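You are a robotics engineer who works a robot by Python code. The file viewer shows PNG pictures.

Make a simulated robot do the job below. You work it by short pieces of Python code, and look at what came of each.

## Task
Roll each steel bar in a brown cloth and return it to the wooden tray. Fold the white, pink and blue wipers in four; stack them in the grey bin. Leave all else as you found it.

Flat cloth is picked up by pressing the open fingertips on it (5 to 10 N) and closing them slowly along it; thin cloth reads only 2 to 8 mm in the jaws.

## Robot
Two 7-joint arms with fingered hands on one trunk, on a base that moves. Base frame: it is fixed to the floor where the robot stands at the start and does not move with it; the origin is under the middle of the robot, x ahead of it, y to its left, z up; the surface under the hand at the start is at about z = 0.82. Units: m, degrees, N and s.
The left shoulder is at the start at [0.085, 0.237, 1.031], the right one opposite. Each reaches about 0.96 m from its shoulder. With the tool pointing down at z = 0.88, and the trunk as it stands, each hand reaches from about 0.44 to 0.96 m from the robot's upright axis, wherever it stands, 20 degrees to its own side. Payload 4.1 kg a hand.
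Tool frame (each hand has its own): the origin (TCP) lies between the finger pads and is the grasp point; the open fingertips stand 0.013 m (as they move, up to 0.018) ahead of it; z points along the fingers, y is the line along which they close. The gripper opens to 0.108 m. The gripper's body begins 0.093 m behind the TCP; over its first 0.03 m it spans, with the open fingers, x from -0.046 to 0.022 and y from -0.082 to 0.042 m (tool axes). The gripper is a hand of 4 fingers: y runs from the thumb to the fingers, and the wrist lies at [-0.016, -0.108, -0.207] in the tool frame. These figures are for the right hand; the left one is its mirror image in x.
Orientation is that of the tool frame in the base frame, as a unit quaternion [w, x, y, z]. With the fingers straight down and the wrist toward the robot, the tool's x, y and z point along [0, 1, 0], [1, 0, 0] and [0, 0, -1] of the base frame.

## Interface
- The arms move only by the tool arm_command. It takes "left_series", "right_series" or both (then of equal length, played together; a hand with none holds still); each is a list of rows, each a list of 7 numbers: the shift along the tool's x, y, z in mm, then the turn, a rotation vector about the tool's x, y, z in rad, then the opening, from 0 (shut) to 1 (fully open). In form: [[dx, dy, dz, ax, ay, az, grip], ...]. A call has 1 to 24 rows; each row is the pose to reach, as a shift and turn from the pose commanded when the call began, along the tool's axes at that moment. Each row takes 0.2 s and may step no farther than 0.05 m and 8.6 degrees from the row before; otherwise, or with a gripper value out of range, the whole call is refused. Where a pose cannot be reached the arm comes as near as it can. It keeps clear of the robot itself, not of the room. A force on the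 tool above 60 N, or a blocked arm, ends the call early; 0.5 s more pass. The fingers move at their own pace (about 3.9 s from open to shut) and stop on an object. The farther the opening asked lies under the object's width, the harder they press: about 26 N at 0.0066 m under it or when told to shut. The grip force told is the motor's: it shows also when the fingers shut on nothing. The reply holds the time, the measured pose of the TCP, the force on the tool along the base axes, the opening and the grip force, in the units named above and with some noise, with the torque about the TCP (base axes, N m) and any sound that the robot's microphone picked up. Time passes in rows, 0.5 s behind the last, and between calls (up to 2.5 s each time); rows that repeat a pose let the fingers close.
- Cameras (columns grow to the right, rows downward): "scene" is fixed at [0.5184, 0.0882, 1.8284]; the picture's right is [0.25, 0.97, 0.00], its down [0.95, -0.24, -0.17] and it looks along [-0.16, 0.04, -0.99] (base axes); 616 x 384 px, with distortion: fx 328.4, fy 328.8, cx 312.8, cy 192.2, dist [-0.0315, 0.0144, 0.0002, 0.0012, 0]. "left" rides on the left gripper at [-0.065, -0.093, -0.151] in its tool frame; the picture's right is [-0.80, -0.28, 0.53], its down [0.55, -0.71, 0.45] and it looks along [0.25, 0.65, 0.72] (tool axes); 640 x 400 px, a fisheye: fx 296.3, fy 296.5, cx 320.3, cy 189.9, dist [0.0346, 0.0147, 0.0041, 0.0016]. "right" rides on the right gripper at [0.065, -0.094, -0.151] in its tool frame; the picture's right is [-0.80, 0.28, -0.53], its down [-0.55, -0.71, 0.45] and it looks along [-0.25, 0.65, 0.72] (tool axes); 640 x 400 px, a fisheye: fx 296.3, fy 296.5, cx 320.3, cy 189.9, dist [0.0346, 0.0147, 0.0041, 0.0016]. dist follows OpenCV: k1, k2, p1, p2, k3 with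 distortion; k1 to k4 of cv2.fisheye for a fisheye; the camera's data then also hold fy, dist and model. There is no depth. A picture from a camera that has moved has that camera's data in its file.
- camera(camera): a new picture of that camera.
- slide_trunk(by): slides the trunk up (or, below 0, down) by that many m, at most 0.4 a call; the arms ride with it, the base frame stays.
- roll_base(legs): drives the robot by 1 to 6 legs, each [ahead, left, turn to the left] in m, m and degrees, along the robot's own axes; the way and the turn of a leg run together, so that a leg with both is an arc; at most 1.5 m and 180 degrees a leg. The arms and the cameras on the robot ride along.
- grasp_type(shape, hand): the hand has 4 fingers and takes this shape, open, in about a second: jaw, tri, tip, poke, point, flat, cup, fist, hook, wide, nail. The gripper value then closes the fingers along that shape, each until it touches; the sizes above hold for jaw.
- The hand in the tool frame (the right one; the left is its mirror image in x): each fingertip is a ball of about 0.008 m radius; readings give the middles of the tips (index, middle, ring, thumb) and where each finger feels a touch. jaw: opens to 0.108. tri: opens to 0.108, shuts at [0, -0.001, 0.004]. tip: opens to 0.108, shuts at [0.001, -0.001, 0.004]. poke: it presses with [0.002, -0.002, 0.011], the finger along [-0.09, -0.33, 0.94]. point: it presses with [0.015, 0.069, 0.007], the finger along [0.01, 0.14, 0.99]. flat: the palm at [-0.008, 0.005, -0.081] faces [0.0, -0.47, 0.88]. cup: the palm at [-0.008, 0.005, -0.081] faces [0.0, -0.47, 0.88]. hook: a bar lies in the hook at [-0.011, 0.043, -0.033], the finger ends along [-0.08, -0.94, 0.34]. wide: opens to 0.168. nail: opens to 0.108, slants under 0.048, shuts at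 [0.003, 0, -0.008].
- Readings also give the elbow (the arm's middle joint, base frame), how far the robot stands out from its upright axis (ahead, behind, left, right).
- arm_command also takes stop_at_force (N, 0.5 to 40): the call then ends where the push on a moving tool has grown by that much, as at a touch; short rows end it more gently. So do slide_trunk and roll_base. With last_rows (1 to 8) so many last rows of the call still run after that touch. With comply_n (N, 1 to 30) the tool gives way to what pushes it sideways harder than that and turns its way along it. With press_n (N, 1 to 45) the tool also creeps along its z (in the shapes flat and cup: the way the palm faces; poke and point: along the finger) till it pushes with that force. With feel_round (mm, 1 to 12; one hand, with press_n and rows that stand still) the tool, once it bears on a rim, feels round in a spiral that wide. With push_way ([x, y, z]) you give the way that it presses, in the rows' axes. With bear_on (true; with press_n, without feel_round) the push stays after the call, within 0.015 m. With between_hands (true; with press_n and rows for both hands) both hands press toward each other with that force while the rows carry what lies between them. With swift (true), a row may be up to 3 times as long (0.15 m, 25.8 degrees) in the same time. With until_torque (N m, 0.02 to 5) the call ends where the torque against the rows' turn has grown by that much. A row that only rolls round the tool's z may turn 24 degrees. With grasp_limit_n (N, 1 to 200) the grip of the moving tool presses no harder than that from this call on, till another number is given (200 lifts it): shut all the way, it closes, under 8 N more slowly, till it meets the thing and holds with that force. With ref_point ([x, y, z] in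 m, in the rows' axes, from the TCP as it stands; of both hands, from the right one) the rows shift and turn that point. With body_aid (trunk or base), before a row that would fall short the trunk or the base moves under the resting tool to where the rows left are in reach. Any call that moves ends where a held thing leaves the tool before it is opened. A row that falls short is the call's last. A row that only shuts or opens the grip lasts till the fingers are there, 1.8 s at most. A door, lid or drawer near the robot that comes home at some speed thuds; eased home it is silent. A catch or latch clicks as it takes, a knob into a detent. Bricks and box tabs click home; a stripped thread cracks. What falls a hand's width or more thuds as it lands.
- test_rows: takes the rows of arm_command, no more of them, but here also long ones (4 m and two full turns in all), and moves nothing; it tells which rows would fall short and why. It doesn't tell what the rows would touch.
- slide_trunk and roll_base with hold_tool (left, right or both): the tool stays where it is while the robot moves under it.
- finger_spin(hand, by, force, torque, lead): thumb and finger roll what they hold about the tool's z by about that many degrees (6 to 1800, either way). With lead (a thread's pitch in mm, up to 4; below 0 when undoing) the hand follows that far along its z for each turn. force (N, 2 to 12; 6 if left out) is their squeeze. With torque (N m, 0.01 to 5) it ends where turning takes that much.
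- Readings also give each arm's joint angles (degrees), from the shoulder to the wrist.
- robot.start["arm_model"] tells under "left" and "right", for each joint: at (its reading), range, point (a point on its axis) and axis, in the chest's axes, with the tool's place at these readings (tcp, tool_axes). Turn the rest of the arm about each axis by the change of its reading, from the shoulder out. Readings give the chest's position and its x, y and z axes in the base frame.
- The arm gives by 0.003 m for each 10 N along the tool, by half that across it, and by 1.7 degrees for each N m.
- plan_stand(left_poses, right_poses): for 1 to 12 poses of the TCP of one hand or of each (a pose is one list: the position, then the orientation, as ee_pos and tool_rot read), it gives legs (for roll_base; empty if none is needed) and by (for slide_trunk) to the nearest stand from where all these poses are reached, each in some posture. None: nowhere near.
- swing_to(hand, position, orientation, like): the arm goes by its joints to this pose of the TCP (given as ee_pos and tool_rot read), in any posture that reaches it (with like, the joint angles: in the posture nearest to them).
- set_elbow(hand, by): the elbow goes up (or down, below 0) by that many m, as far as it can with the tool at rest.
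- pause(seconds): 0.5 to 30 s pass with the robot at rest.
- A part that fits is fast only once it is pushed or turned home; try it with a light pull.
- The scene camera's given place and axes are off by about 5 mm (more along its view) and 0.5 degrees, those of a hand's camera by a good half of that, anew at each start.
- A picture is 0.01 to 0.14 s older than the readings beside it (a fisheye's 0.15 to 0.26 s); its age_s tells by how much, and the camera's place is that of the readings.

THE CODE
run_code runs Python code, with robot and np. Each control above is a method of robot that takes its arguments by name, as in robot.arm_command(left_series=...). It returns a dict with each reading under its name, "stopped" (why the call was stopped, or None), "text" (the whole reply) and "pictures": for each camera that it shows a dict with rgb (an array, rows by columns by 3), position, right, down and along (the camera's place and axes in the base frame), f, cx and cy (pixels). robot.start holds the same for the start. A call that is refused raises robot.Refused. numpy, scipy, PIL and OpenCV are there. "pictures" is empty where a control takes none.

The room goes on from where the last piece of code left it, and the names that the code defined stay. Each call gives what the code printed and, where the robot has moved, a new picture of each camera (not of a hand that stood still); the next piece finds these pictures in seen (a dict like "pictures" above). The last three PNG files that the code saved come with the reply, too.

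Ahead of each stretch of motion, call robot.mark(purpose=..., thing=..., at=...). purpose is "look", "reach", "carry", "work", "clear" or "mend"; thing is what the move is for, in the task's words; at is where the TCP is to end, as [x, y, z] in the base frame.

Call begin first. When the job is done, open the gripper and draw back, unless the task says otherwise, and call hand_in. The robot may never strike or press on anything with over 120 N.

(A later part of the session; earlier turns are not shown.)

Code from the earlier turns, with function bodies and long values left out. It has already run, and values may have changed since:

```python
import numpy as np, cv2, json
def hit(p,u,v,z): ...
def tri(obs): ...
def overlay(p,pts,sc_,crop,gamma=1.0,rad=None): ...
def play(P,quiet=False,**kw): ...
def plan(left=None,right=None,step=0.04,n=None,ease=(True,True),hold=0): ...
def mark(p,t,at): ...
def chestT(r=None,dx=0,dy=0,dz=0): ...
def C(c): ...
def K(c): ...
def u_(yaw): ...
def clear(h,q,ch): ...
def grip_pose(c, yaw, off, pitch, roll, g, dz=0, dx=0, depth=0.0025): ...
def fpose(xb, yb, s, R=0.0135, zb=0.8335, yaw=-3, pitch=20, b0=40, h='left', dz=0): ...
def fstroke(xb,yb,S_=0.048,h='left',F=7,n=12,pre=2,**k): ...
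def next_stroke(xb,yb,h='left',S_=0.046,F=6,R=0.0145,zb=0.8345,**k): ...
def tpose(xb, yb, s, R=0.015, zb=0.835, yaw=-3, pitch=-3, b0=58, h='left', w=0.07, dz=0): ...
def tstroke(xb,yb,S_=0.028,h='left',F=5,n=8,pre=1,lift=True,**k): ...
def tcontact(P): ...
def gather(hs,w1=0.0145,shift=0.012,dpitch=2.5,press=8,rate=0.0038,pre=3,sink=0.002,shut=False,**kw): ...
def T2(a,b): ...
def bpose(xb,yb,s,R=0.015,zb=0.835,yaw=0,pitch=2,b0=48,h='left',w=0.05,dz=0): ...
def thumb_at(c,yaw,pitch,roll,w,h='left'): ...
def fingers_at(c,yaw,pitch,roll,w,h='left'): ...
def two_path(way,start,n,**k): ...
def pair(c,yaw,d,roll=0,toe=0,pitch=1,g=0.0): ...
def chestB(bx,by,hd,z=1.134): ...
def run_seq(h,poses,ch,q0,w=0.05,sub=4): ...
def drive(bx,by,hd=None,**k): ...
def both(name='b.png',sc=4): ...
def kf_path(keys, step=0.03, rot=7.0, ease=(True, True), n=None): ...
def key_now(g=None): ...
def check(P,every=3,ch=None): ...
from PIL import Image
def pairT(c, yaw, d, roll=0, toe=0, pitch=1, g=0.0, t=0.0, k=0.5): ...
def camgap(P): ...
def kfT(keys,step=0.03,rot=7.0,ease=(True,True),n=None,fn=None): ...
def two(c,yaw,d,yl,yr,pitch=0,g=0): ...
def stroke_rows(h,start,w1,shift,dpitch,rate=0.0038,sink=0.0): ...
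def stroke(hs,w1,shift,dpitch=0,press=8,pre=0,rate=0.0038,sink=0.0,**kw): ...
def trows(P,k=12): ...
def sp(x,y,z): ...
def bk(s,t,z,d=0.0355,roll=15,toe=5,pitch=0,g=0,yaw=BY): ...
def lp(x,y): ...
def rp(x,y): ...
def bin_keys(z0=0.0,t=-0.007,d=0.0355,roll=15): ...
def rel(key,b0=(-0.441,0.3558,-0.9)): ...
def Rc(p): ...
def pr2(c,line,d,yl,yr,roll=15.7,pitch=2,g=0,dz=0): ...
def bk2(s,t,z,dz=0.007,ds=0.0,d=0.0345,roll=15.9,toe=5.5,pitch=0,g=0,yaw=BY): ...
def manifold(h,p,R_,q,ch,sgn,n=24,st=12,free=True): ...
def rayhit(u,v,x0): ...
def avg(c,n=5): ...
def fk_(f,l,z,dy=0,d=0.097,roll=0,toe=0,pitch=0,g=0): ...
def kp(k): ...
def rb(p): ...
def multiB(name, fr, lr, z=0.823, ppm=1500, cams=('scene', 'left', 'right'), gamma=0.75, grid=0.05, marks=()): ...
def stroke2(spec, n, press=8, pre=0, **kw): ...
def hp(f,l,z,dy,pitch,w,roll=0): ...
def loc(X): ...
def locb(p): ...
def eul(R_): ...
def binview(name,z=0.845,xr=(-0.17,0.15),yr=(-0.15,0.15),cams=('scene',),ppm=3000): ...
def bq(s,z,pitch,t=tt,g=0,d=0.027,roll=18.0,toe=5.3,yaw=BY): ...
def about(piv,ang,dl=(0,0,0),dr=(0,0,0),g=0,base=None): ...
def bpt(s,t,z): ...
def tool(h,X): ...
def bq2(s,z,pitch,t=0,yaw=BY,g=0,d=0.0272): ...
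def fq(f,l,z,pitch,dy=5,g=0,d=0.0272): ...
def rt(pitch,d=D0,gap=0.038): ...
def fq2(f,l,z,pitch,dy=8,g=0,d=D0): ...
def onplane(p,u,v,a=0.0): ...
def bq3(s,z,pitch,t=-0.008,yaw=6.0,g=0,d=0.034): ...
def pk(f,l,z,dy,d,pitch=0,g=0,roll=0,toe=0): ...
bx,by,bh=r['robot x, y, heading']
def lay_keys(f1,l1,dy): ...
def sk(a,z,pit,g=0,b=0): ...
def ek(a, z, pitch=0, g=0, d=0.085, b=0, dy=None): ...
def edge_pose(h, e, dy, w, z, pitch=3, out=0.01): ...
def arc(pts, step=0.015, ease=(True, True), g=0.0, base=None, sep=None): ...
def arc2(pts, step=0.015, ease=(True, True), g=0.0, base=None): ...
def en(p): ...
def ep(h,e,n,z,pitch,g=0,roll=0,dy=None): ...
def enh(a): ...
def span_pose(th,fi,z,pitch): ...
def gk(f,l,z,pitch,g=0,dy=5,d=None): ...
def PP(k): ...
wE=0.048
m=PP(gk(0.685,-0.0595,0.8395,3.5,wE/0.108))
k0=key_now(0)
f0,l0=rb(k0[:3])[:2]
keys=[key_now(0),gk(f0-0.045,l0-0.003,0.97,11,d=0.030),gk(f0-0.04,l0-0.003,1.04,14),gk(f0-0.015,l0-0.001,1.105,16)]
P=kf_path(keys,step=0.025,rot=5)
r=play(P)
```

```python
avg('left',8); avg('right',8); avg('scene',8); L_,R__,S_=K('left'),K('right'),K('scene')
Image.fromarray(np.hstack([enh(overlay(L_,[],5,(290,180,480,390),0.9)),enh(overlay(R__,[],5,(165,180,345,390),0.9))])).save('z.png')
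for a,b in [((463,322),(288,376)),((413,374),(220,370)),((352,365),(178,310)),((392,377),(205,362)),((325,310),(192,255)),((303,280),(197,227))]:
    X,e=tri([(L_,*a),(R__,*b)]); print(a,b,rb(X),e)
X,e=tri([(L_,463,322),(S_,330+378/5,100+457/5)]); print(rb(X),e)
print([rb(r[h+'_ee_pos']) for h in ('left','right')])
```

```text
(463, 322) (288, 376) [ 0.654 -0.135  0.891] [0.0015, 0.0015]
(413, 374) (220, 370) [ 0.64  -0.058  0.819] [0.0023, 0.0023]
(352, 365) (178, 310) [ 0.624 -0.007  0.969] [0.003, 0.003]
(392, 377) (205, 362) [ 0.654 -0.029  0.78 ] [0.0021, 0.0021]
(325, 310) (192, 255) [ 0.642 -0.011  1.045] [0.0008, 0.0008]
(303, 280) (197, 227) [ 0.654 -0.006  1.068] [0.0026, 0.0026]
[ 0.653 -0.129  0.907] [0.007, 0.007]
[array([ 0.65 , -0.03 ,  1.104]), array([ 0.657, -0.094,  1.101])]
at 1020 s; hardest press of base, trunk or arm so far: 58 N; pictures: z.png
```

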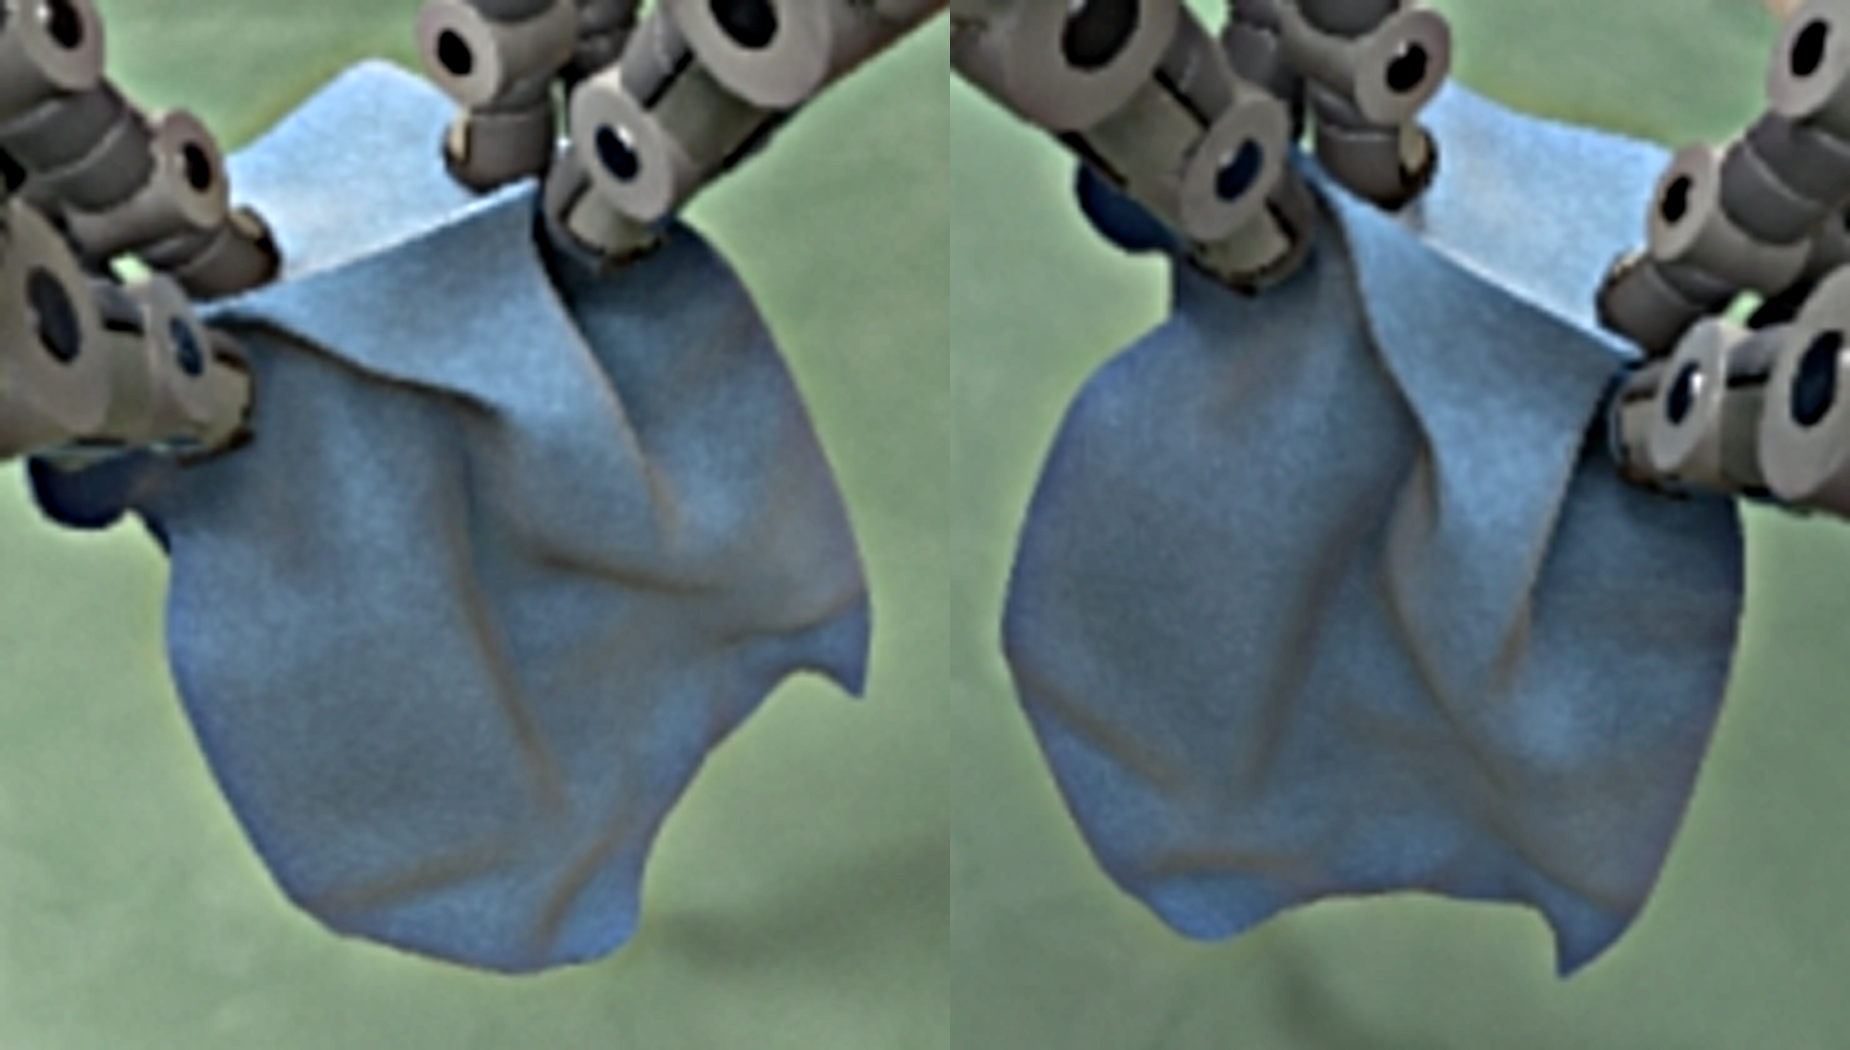

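```python
keys=[key_now(0),gk(0.70,-0.045,1.13,17,dy=3.5)]
P=kf_path(keys,step=0.025,rot=5); print(len(P['left']),camgap(P)); trows(P)
mark('carry','blue wiper',bpt(-0.04,-0.008,1.13))
r=play(P,quiet=True)
r=drive(-0.205,-0.26,3.0); bx,by,bh=r['robot x, y, heading']
print([locb(r[h+'_ee_pos']) for h in ('left','right')])
both('b.png'); avg('scene',8)
Image.fromarray(enh(overlay(K('scene'),[],8,(110,220,250,335),0.9))).save('z.png')
```

```text
4 0.03805664412627564
every row is in reach
left fingertips at the last pose, as now bent (base frame): [[0.426, 0.497, 1.128], [0.418, 0.516, 1.123], [0.404, 0.53, 1.123], [0.41, 0.497, 1.121]]
right fingertips at the last pose, as now bent (base frame): [[0.453, 0.466, 1.125], [0.468, 0.454, 1.12], [0.475, 0.437, 1.118], [0.45, 0.453, 1.119]]
t 1024.9 stopped: None | base [-0.2004, -0.2622, 2.6] chest z 1.1308
  left [0.4947, -0.2361, 1.1279] yaw/pitch/roll [ -0.2  16.8 -16.2] F [0.7, 1.3, 0.9] T [-0.24, 0.22, -0.23] w 0.0 gf 13.8 elb [0.241, 0.047, 1.04] q [68.8, 22.5, -33.8, 109.7, 27.8, -100.6, 69.2]
  right [0.5032, -0.3002, 1.1251] yaw/pitch/roll [12.8 16.2 16.6] F [-0.9, 1.0, -0.4] T [0.04, -0.07, 0.04] w 0.0 gf 5.8 elb [0.153, -0.631, 1.41] q [129.9, 56.8, -122.7, 94.7, -90.6, 24.3, -108.0]
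  * hardest press of base, trunk or arm so far 58 N
  * stops so far 1
[array([-0.04 ,  0.013,  1.128]), array([-0.041, -0.052,  1.125])]
at 1027 s; hardest press of base, trunk or arm so far: 58 N; pictures: scene, right, left, b.png, z.png
```

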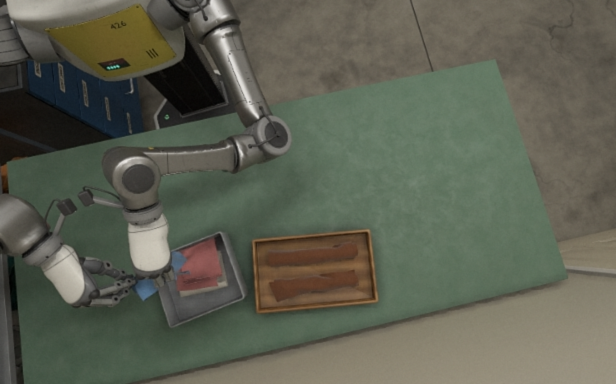

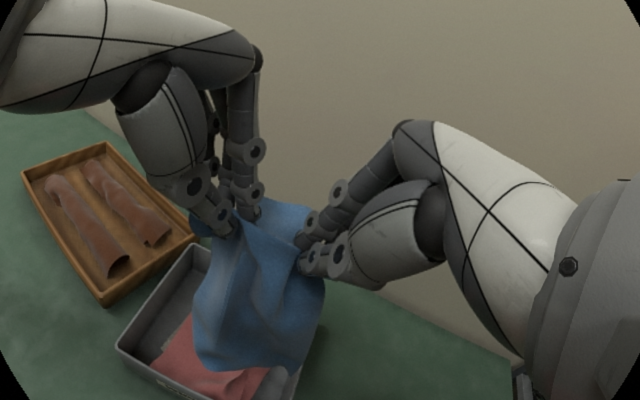

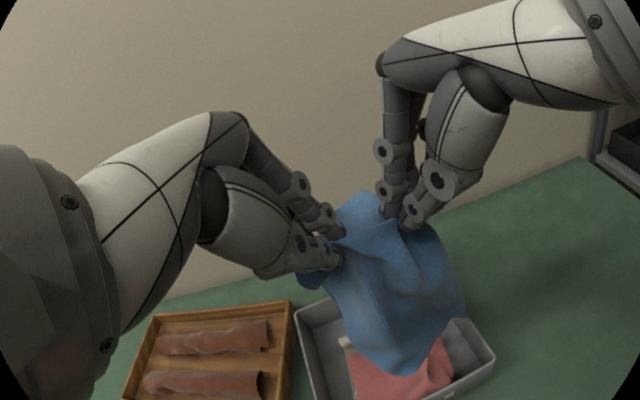

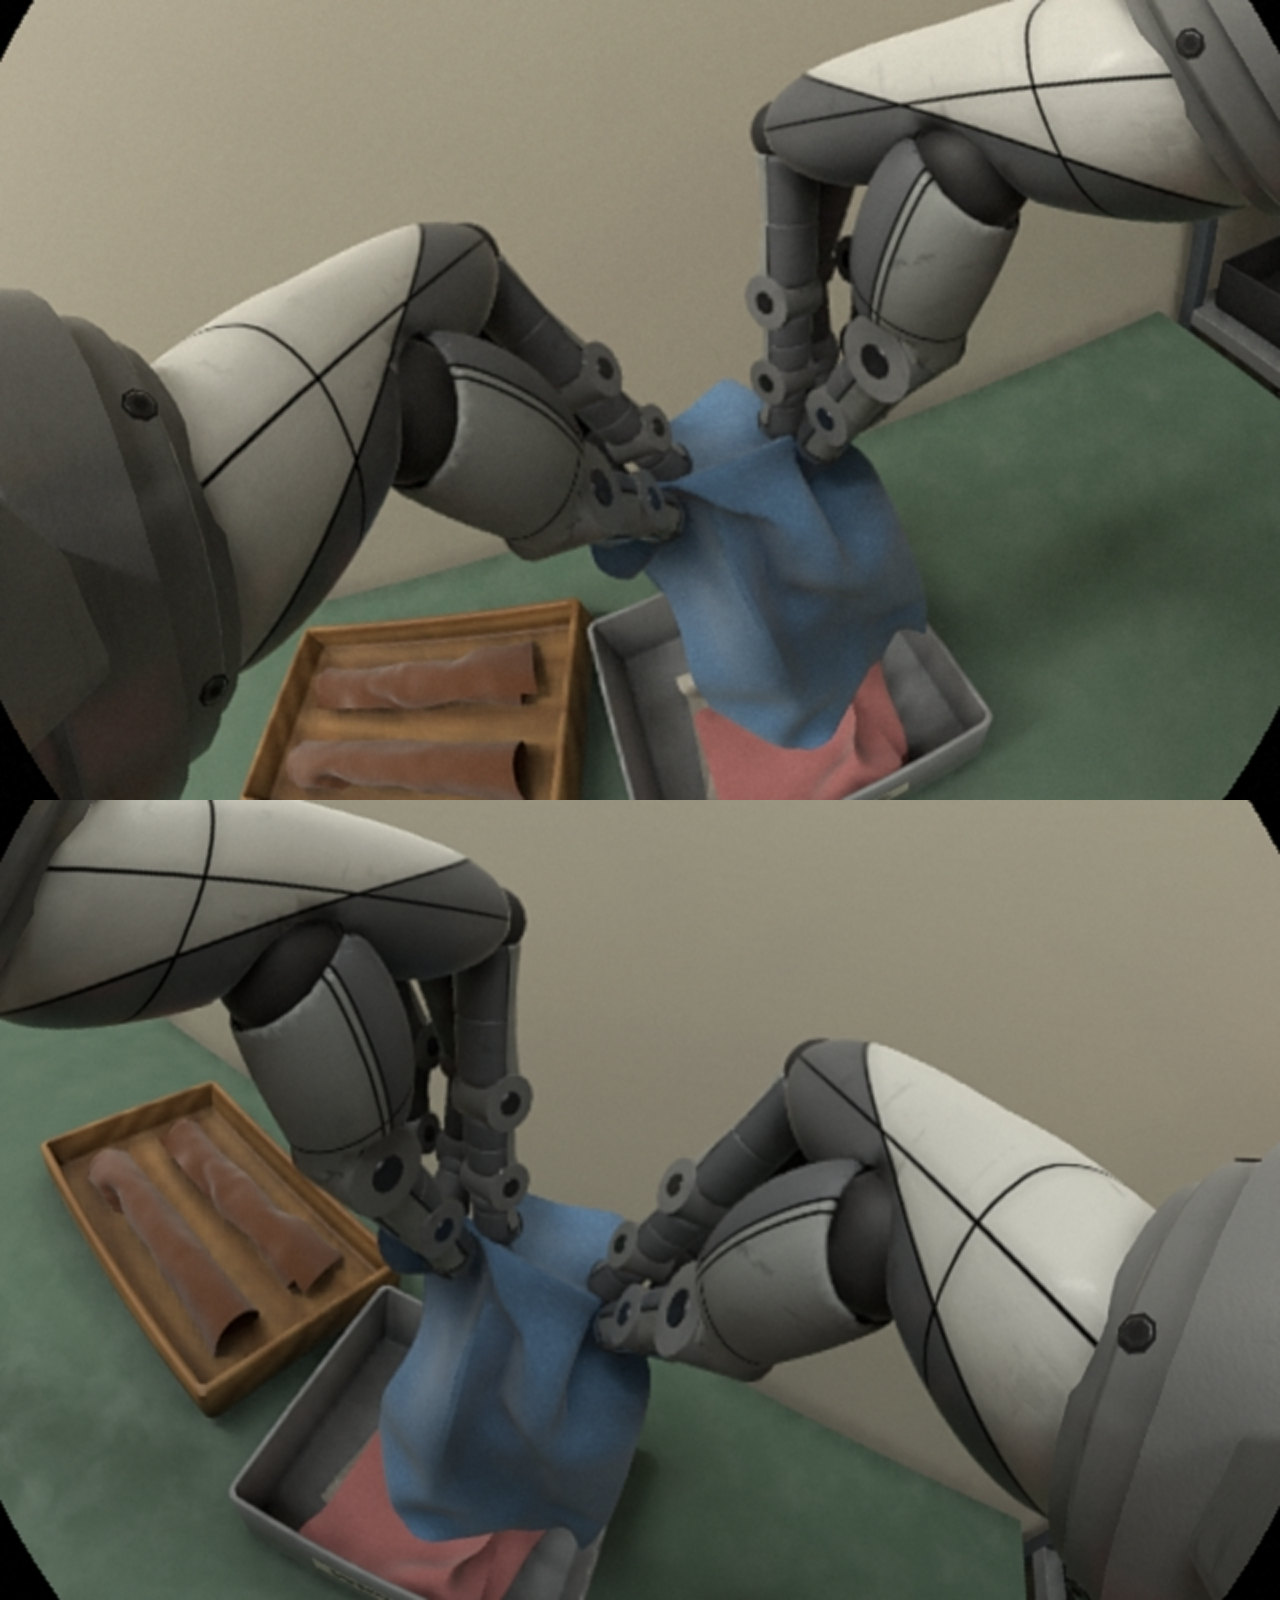

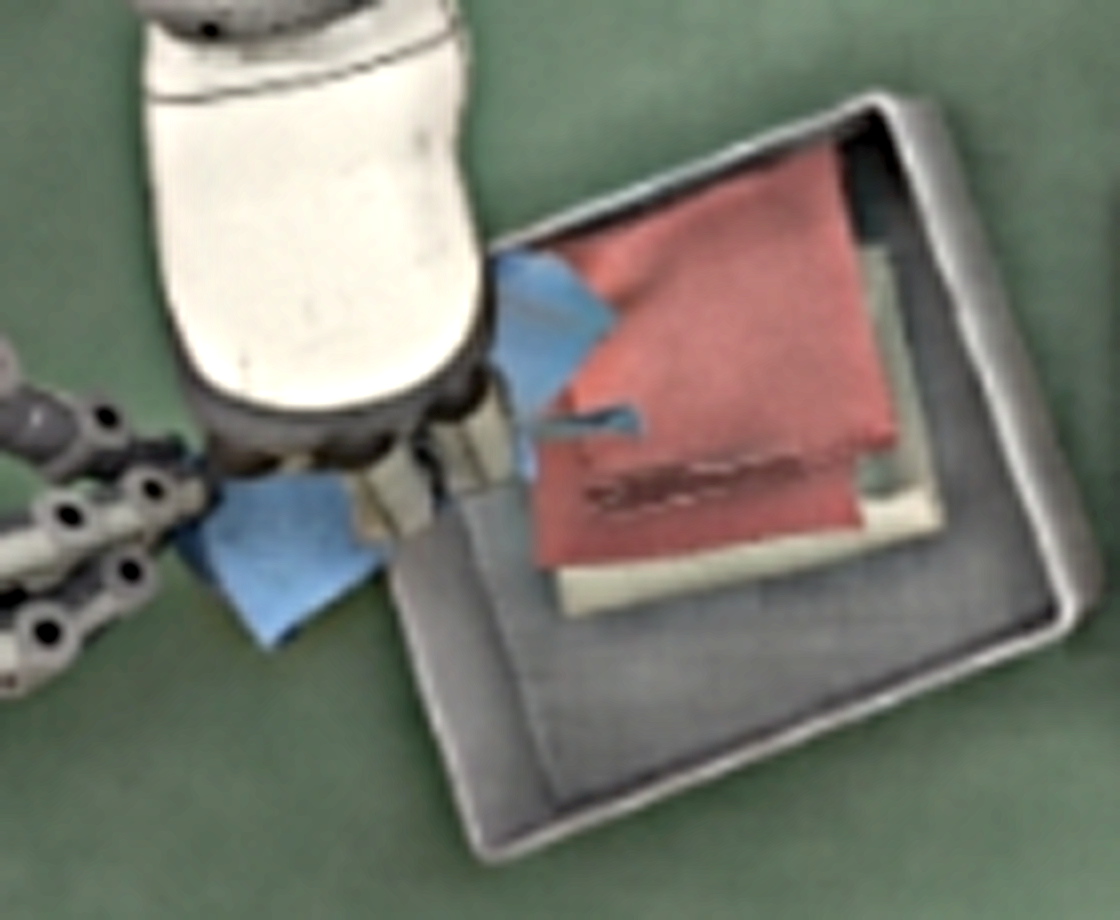

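```python
avg('left',8); avg('right',8); L_,R__,S_=K('left'),K('right'),K('scene')
zs=np.arange(0.89,1.0,0.015)
A=np.array([hit(S_,186.9,259.4,z) for z in zs]); Bq=np.array([hit(S_,189.4,272.6,z) for z in zs]); Cq=np.array([hit(S_,179.4,251.9,z) for z in zs])
for nm,Q in (('outer tip',A),('inner tip',Bq),('outer back',Cq)): print(nm,[locb(p).tolist() for p in Q[::2]])
pts=np.vstack([A,Bq,Cq])
Image.fromarray(np.hstack([overlay(L_,pts,5,(290,200,480,400),0.7),overlay(R__,pts,5,(165,200,345,400),0.7)])).save('z.png')
```

```text
outer tip [[-0.058, -0.004, 0.89], [-0.055, 0.006, 0.92], [-0.052, 0.017, 0.95], [-0.05, 0.028, 0.98]]
inner tip [[-0.021, -0.01, 0.89], [-0.019, 0.001, 0.92], [-0.018, 0.012, 0.95], [-0.016, 0.023, 0.98]]
outer back [[-0.085, -0.017, 0.89], [-0.082, -0.006, 0.92], [-0.078, 0.005, 0.95], [-0.074, 0.016, 0.98]]
at 1027 s; hardest press of base, trunk or arm so far: 58 N; pictures: z.png
```

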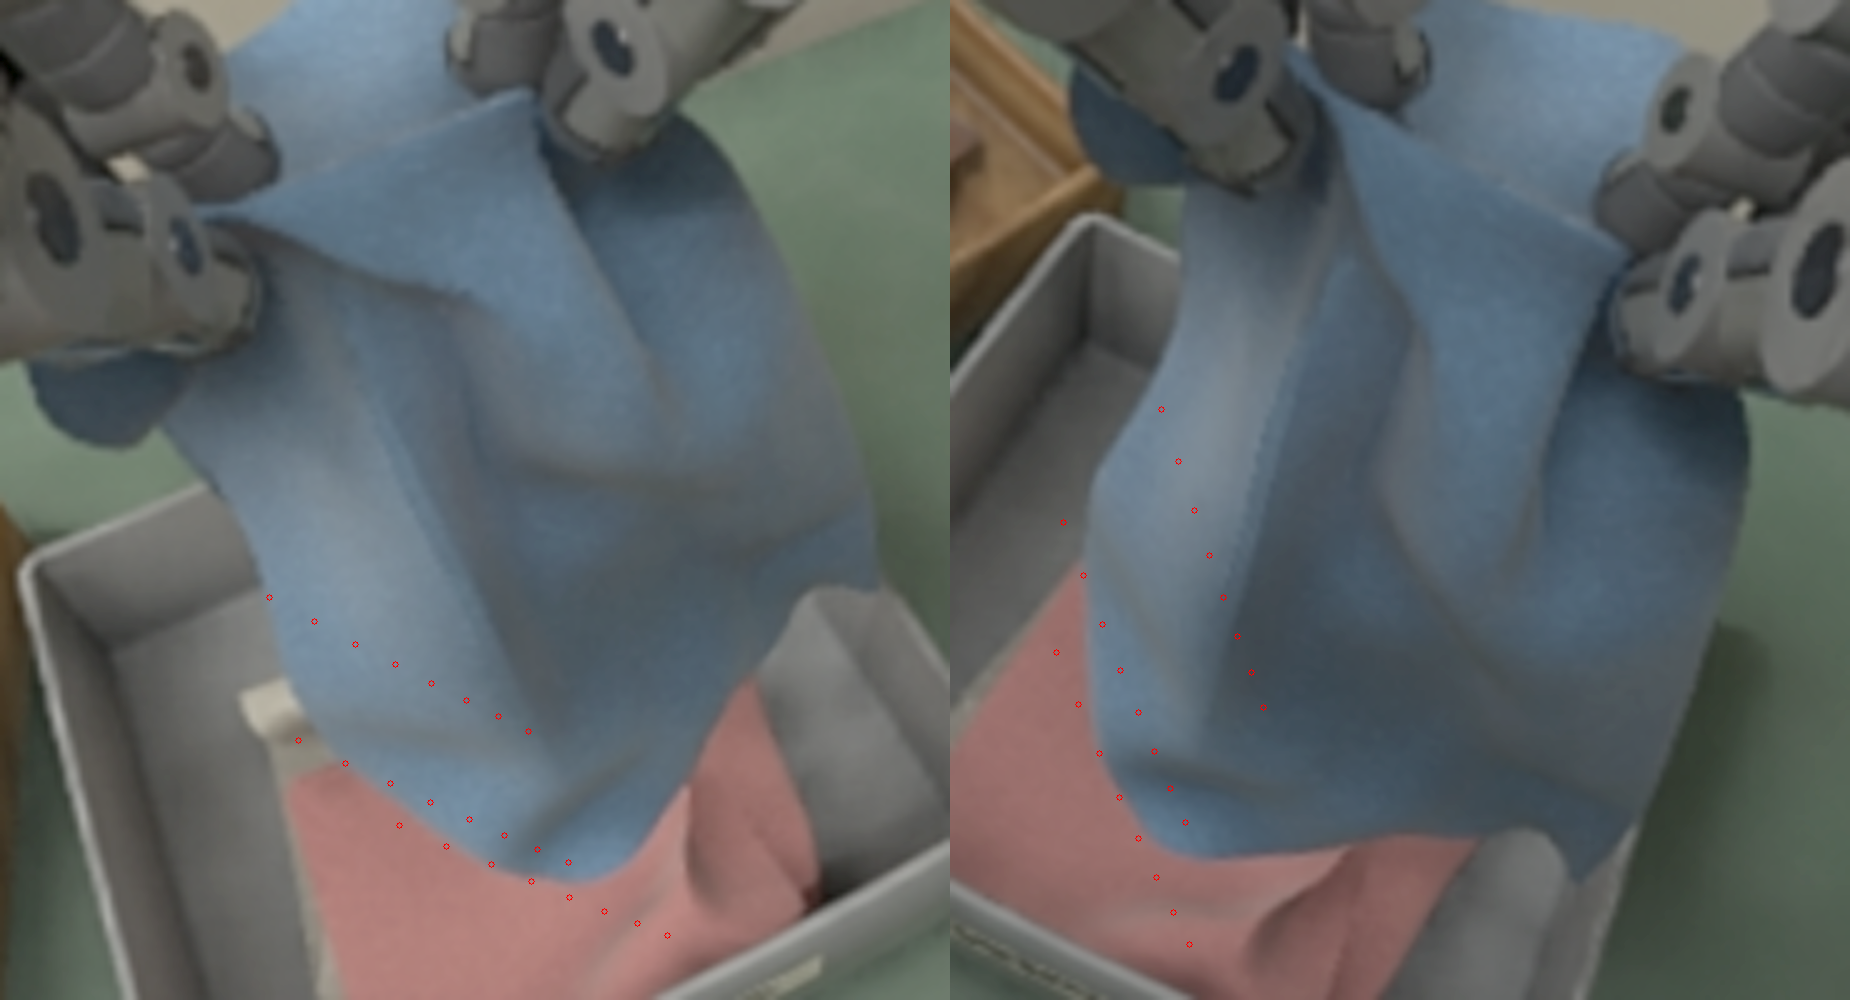

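```python
tx,ty,th_=-0.167,0.12,35.1
mark('mend','blue wiper',np.array([tx,ty,1.127])+u_(th_)*0.70)
r=drive(tx,ty,th_); bx,by,bh=r['robot x, y, heading']
print([rb(r[h+'_ee_pos']) for h in ('left','right')])
keys=[key_now(0),gk(0.625,-0.005,1.085,14,dy=8),gk(0.595,0.012,1.045,13,dy=8),gk(0.612,0.006,1.015,12,dy=8),gk(0.65,-0.012,0.98,10,dy=8)]
P=kf_path(keys,step=0.02,rot=5); print(len(P['left']),camgap(P)); check(P); trows(P)
```

```text
t 1029.9 stopped: None | base [-0.1678, 0.116, 34.9] chest z 1.1308
  left [0.4066, 0.5092, 1.1278] yaw/pitch/roll [ 32.1  16.8 -16.2] F [-0.4, -0.5, 0.2] T [-0.12, -0.16, -0.09] w 0.0 gf 14.1 elb [0.04, 0.613, 1.04] q [68.7, 22.5, -33.8, 109.7, 27.8, -100.5, 69.1]
  right [0.4479, 0.4596, 1.1254] yaw/pitch/roll [45.2 16.2 16.6] F [-0.7, 0.7, -1.1] T [0.13, 0.08, 0.24] w 0.0 gf 6.6 elb [0.329, -0.007, 1.41] q [130.0, 56.8, -122.7, 94.8, -90.7, 24.3, -108.0]
  * hardest press of base, trunk or arm so far 58 N
  * stops so far 1
[array([ 0.696, -0.006,  1.128]), array([ 0.702, -0.07 ,  1.125])]
14 0.03733148585331714
left err 0.0000 margin [(10, 5), (10, 5), (10, 3), (13, 3), (19, 3)] clear 0.154 [ 66.  41. -60. 123.  33. -88.  95.]
right err 0.0000 margin [(16, 7), (22, 7), (28, 7), (27, 7), (26, 7)] clear 0.273 [ 103.   57.  -97.  103. -115.   38.  -99.]
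every row is in reach
left fingertips at the last pose, as now bent (base frame): [[0.362, 0.495, 0.979], [0.352, 0.513, 0.974], [0.338, 0.525, 0.974], [0.345, 0.494, 0.974]]
right fingertips at the last pose, as now bent (base frame): [[0.389, 0.466, 0.979], [0.405, 0.454, 0.974], [0.414, 0.438, 0.973], [0.388, 0.452, 0.976]]
at 1031 s; hardest press of base, trunk or arm so far: 58 N; pictures: scene, right, left
```

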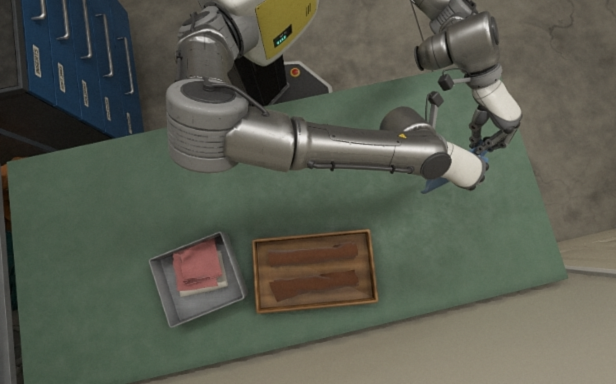

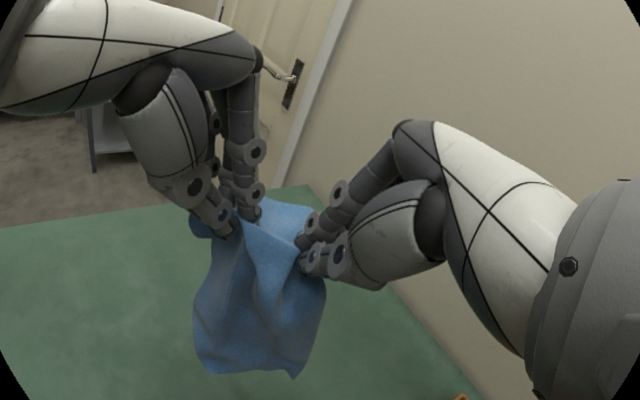

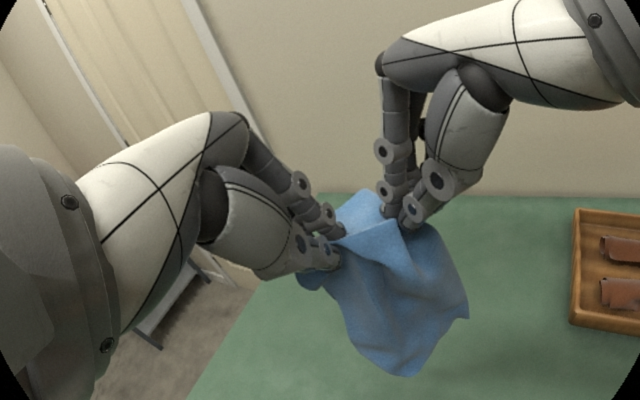

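```python
keys=[key_now(0),gk(0.625,-0.01,1.092,14,dy=8),gk(0.578,0.010,1.05,13,dy=8),gk(0.592,0.006,1.022,12,dy=8),gk(0.622,-0.008,0.998,11,dy=8),gk(0.652,-0.022,0.975,10,dy=8)]
P=kf_path(keys,step=0.017,rot=5); print(len(P['left']),camgap(P)); trows(P)
mark('mend','blue wiper',P['left'][-1][0])
r=play(P)
both('b.png'); avg('scene',4)
Image.fromarray(overlay(K('scene'),[],5,(330,100,530,260),0.8)).save('z.png')
```

```text
18 0.03732933505869627
every row is in reach
left fingertips at the last pose, as now bent (base frame): [[0.369, 0.488, 0.974], [0.359, 0.506, 0.969], [0.345, 0.518, 0.969], [0.353, 0.487, 0.969]]
right fingertips at the last pose, as now bent (base frame): [[0.397, 0.459, 0.974], [0.412, 0.447, 0.969], [0.421, 0.431, 0.968], [0.396, 0.445, 0.97]]
t 1036.9 stopped: None | base [-0.1678, 0.1159, 34.9] chest z 1.1313
  left [0.3587, 0.4943, 0.9743] yaw/pitch/roll [ 36.6  10.  -15.9] F [-0.2, 2.6, 1.1] T [-0.45, -0.05, -0.3] w 0.0 gf 14.5 elb [-0.037, 0.67, 1.024] q [62.6, 36.3, -56.6, 120.8, 29.5, -90.6, 91.6]
  right [0.4016, 0.4482, 0.9751] yaw/pitch/roll [49.2 10.2 15.7] F [-1.4, 0.5, 0.2] T [-0.14, 0.0, -0.04] w 0.0 gf 6.6 elb [0.358, 0.038, 1.364] q [119.8, 51.0, -121.6, 103.7, -120.2, 23.0, -80.8]
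  * left joints allow a turn about the tool's z of [250.0, -50.0]
  * right joints allow a turn about the tool's z of [360.0, -150.0]
  * hardest press of base, trunk or arm so far 58 N
  * stops so far 1
at 1037 s; hardest press of base, trunk or arm so far: 58 N; pictures: scene, right, left, b.png, z.png
```

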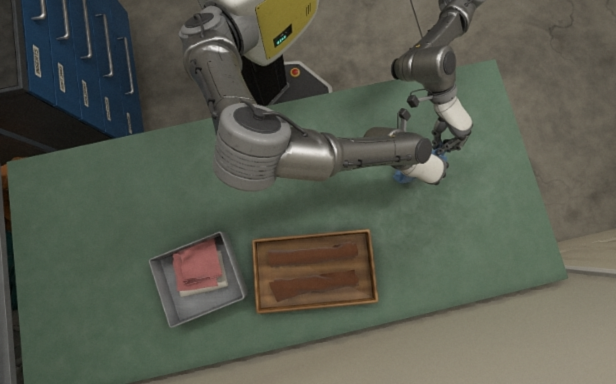

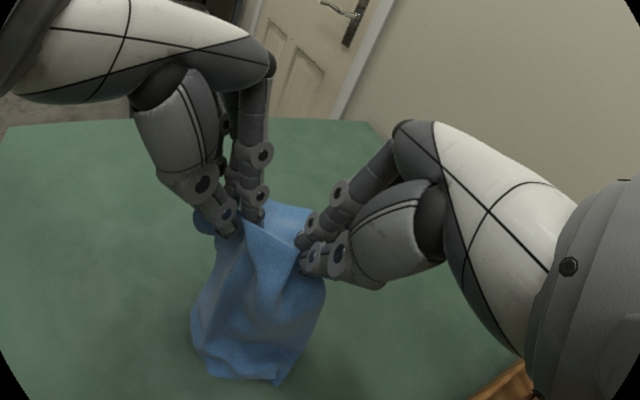

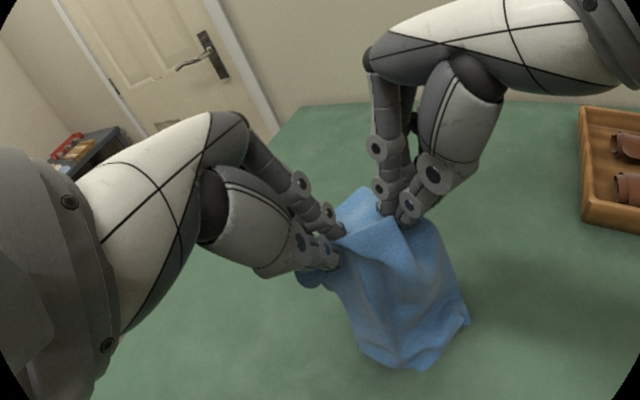

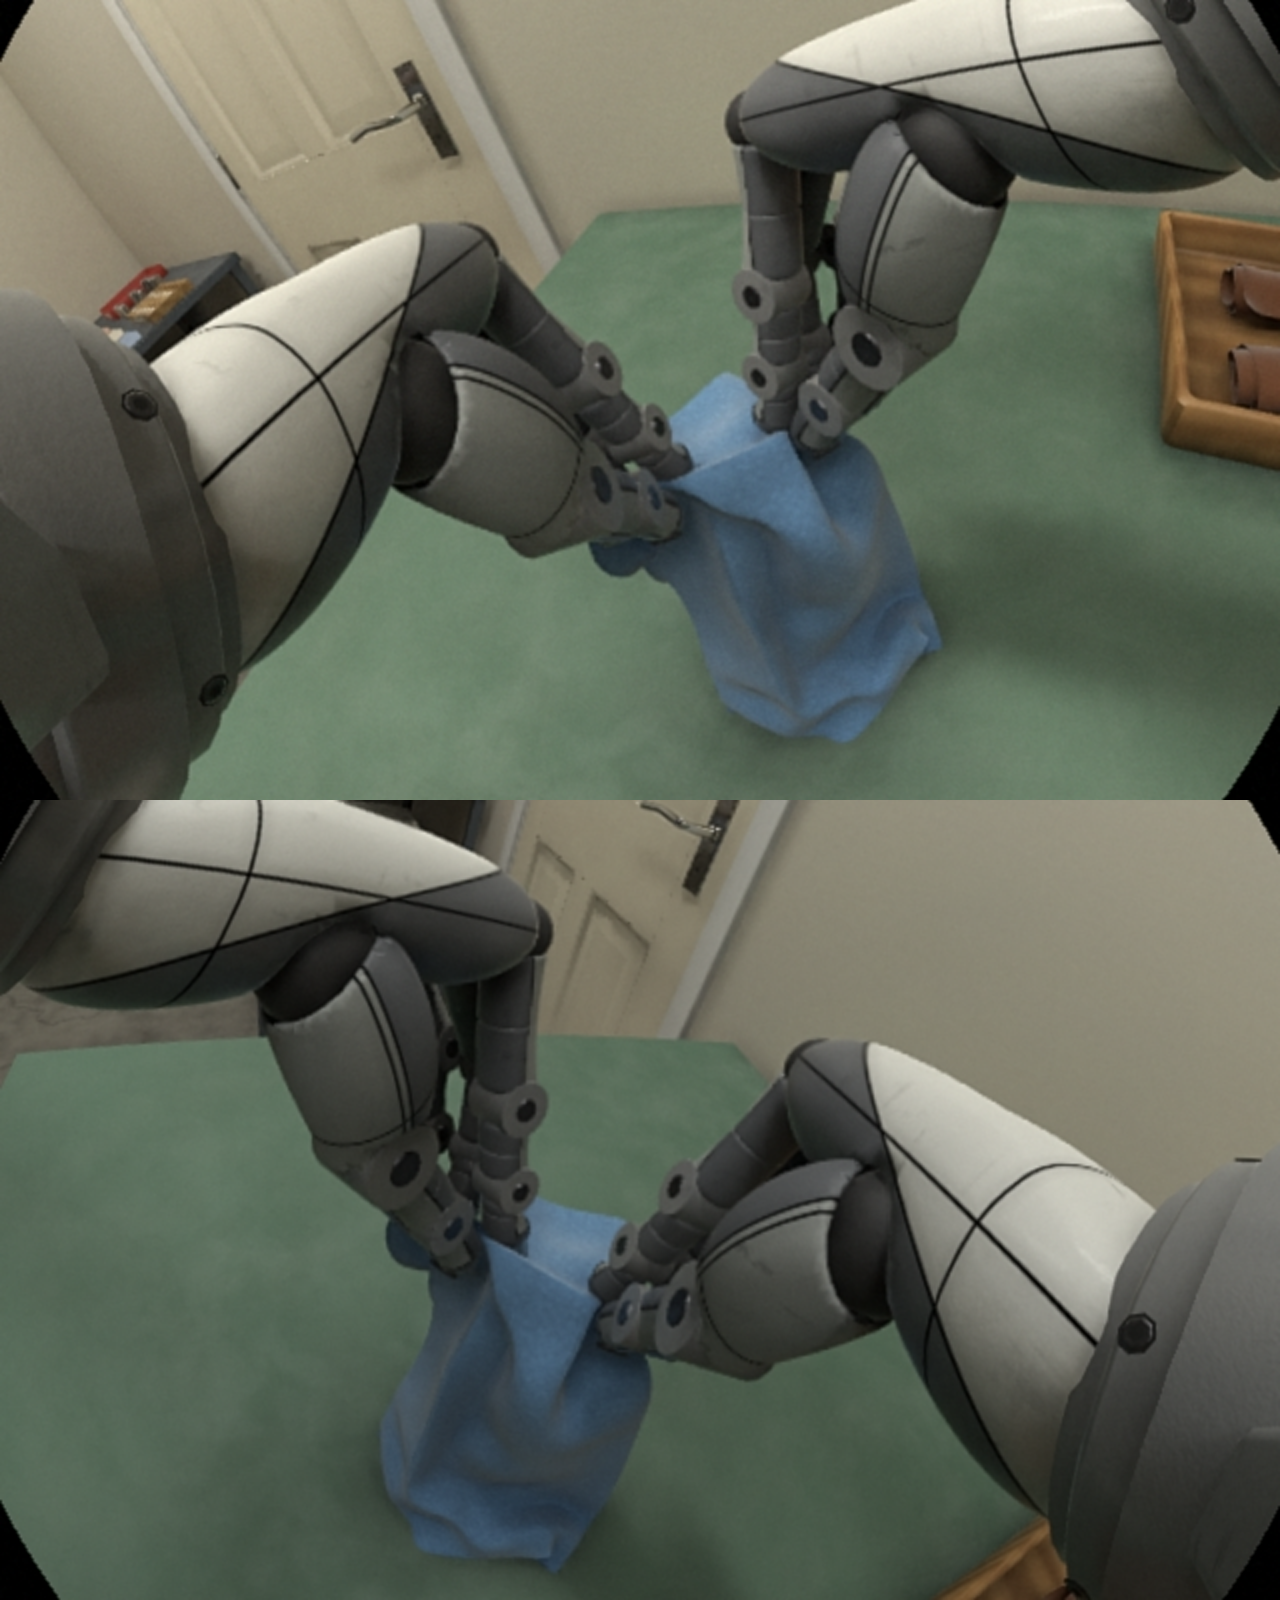

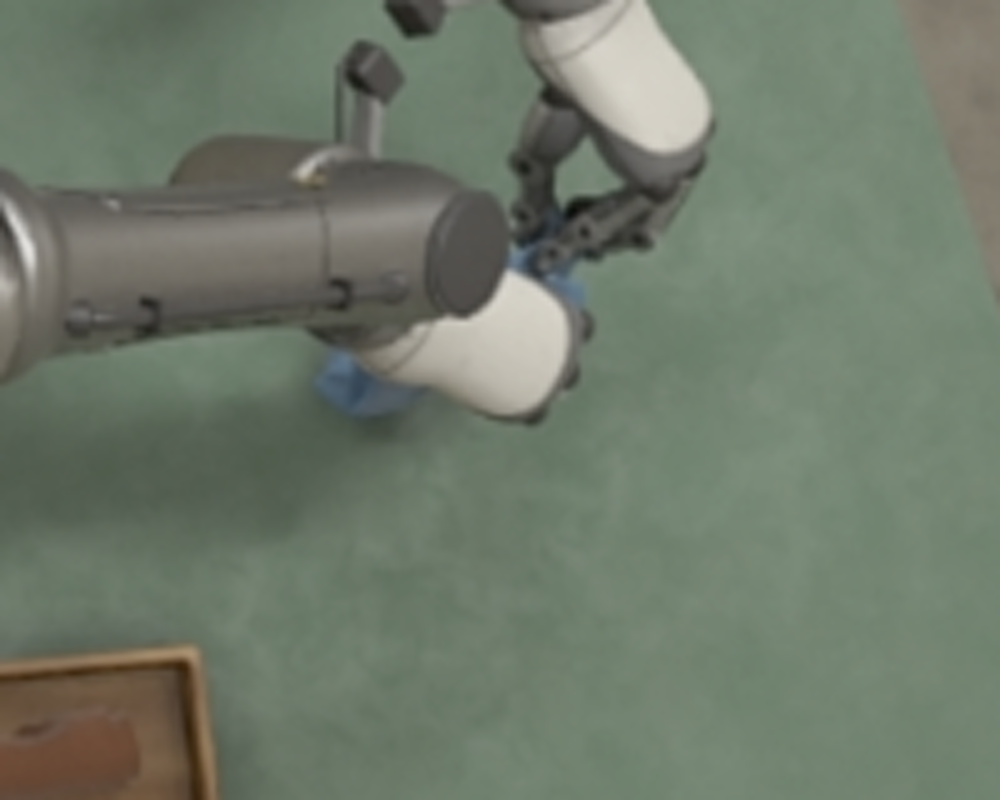

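```python
keys=[key_now(0),gk(0.70,-0.036,0.958,9,dy=6),gk(0.745,-0.046,0.925,8,dy=4),gk(0.775,-0.05,0.895,6,dy=3)]
P=kf_path(keys,step=0.02,rot=5); print(len(P['left']),camgap(P)); check(P); trows(P)
mark('mend','blue wiper',P['left'][-1][0])
r=play(P)
print([clear(h,r[h+'_joint angles'],chestT()) for h in ('left','right')])
both('b.png'); avg('scene',4); multiB('m.png',(0.52,0.84),(-0.16,0.06),ppm=2600)
```

```text
10 0.03803978710781361
left err 0.0000 margin [(27, 3), (37, 5), (45, 5), (50, 5)] clear 0.146 [ 67.  30. -63.  89.  36. -65.  78.]
right err 0.0000 margin [(9, 7), (9, 7), (10, 7), (13, 7)] clear 0.19 [  93.   47. -103.   73.  -93.   26. -127.]
every row is in reach
left fingertips at the last pose, as now bent (base frame): [[0.487, 0.536, 0.894], [0.479, 0.554, 0.888], [0.466, 0.569, 0.889], [0.471, 0.536, 0.89]]
right fingertips at the last pose, as now bent (base frame): [[0.512, 0.505, 0.894], [0.526, 0.492, 0.889], [0.535, 0.475, 0.888], [0.51, 0.491, 0.89]]
t 1039.8 stopped: None | base [-0.1678, 0.1159, 34.9] chest z 1.1316
  left [0.4772, 0.5433, 0.8951] yaw/pitch/roll [ 31.8   5.8 -15.9] F [-0.4, 2.2, 2.1] T [-0.38, 0.0, -0.29] w 0.0 gf 14.0 elb [0.008, 0.634, 1.017] q [65.0, 28.0, -59.5, 88.6, 34.7, -66.7, 75.7]
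  right [0.5169, 0.4938, 0.8954] yaw/pitch/roll [44.   6.1 15.6] F [-1.1, 0.0, -1.1] T [0.4, 0.07, 0.03] w 0.0 gf 6.6 elb [0.4, 0.072, 1.248] q [100.2, 44.8, -116.3, 73.2, -84.1, 18.3, -127.4]
  * left joints allow a turn about the tool's z of [100.0, -30.0]
  * right joints allow a turn about the tool's z of [110.0, 0.0]
  * hardest press of base, trunk or arm so far 58 N
  * stops so far 1
[(0.133, 'table'), (0.19, 'tray')]
at 1040 s; hardest press of base, trunk or arm so far: 58 N; pictures: scene, right, left, b.png, m.png
```

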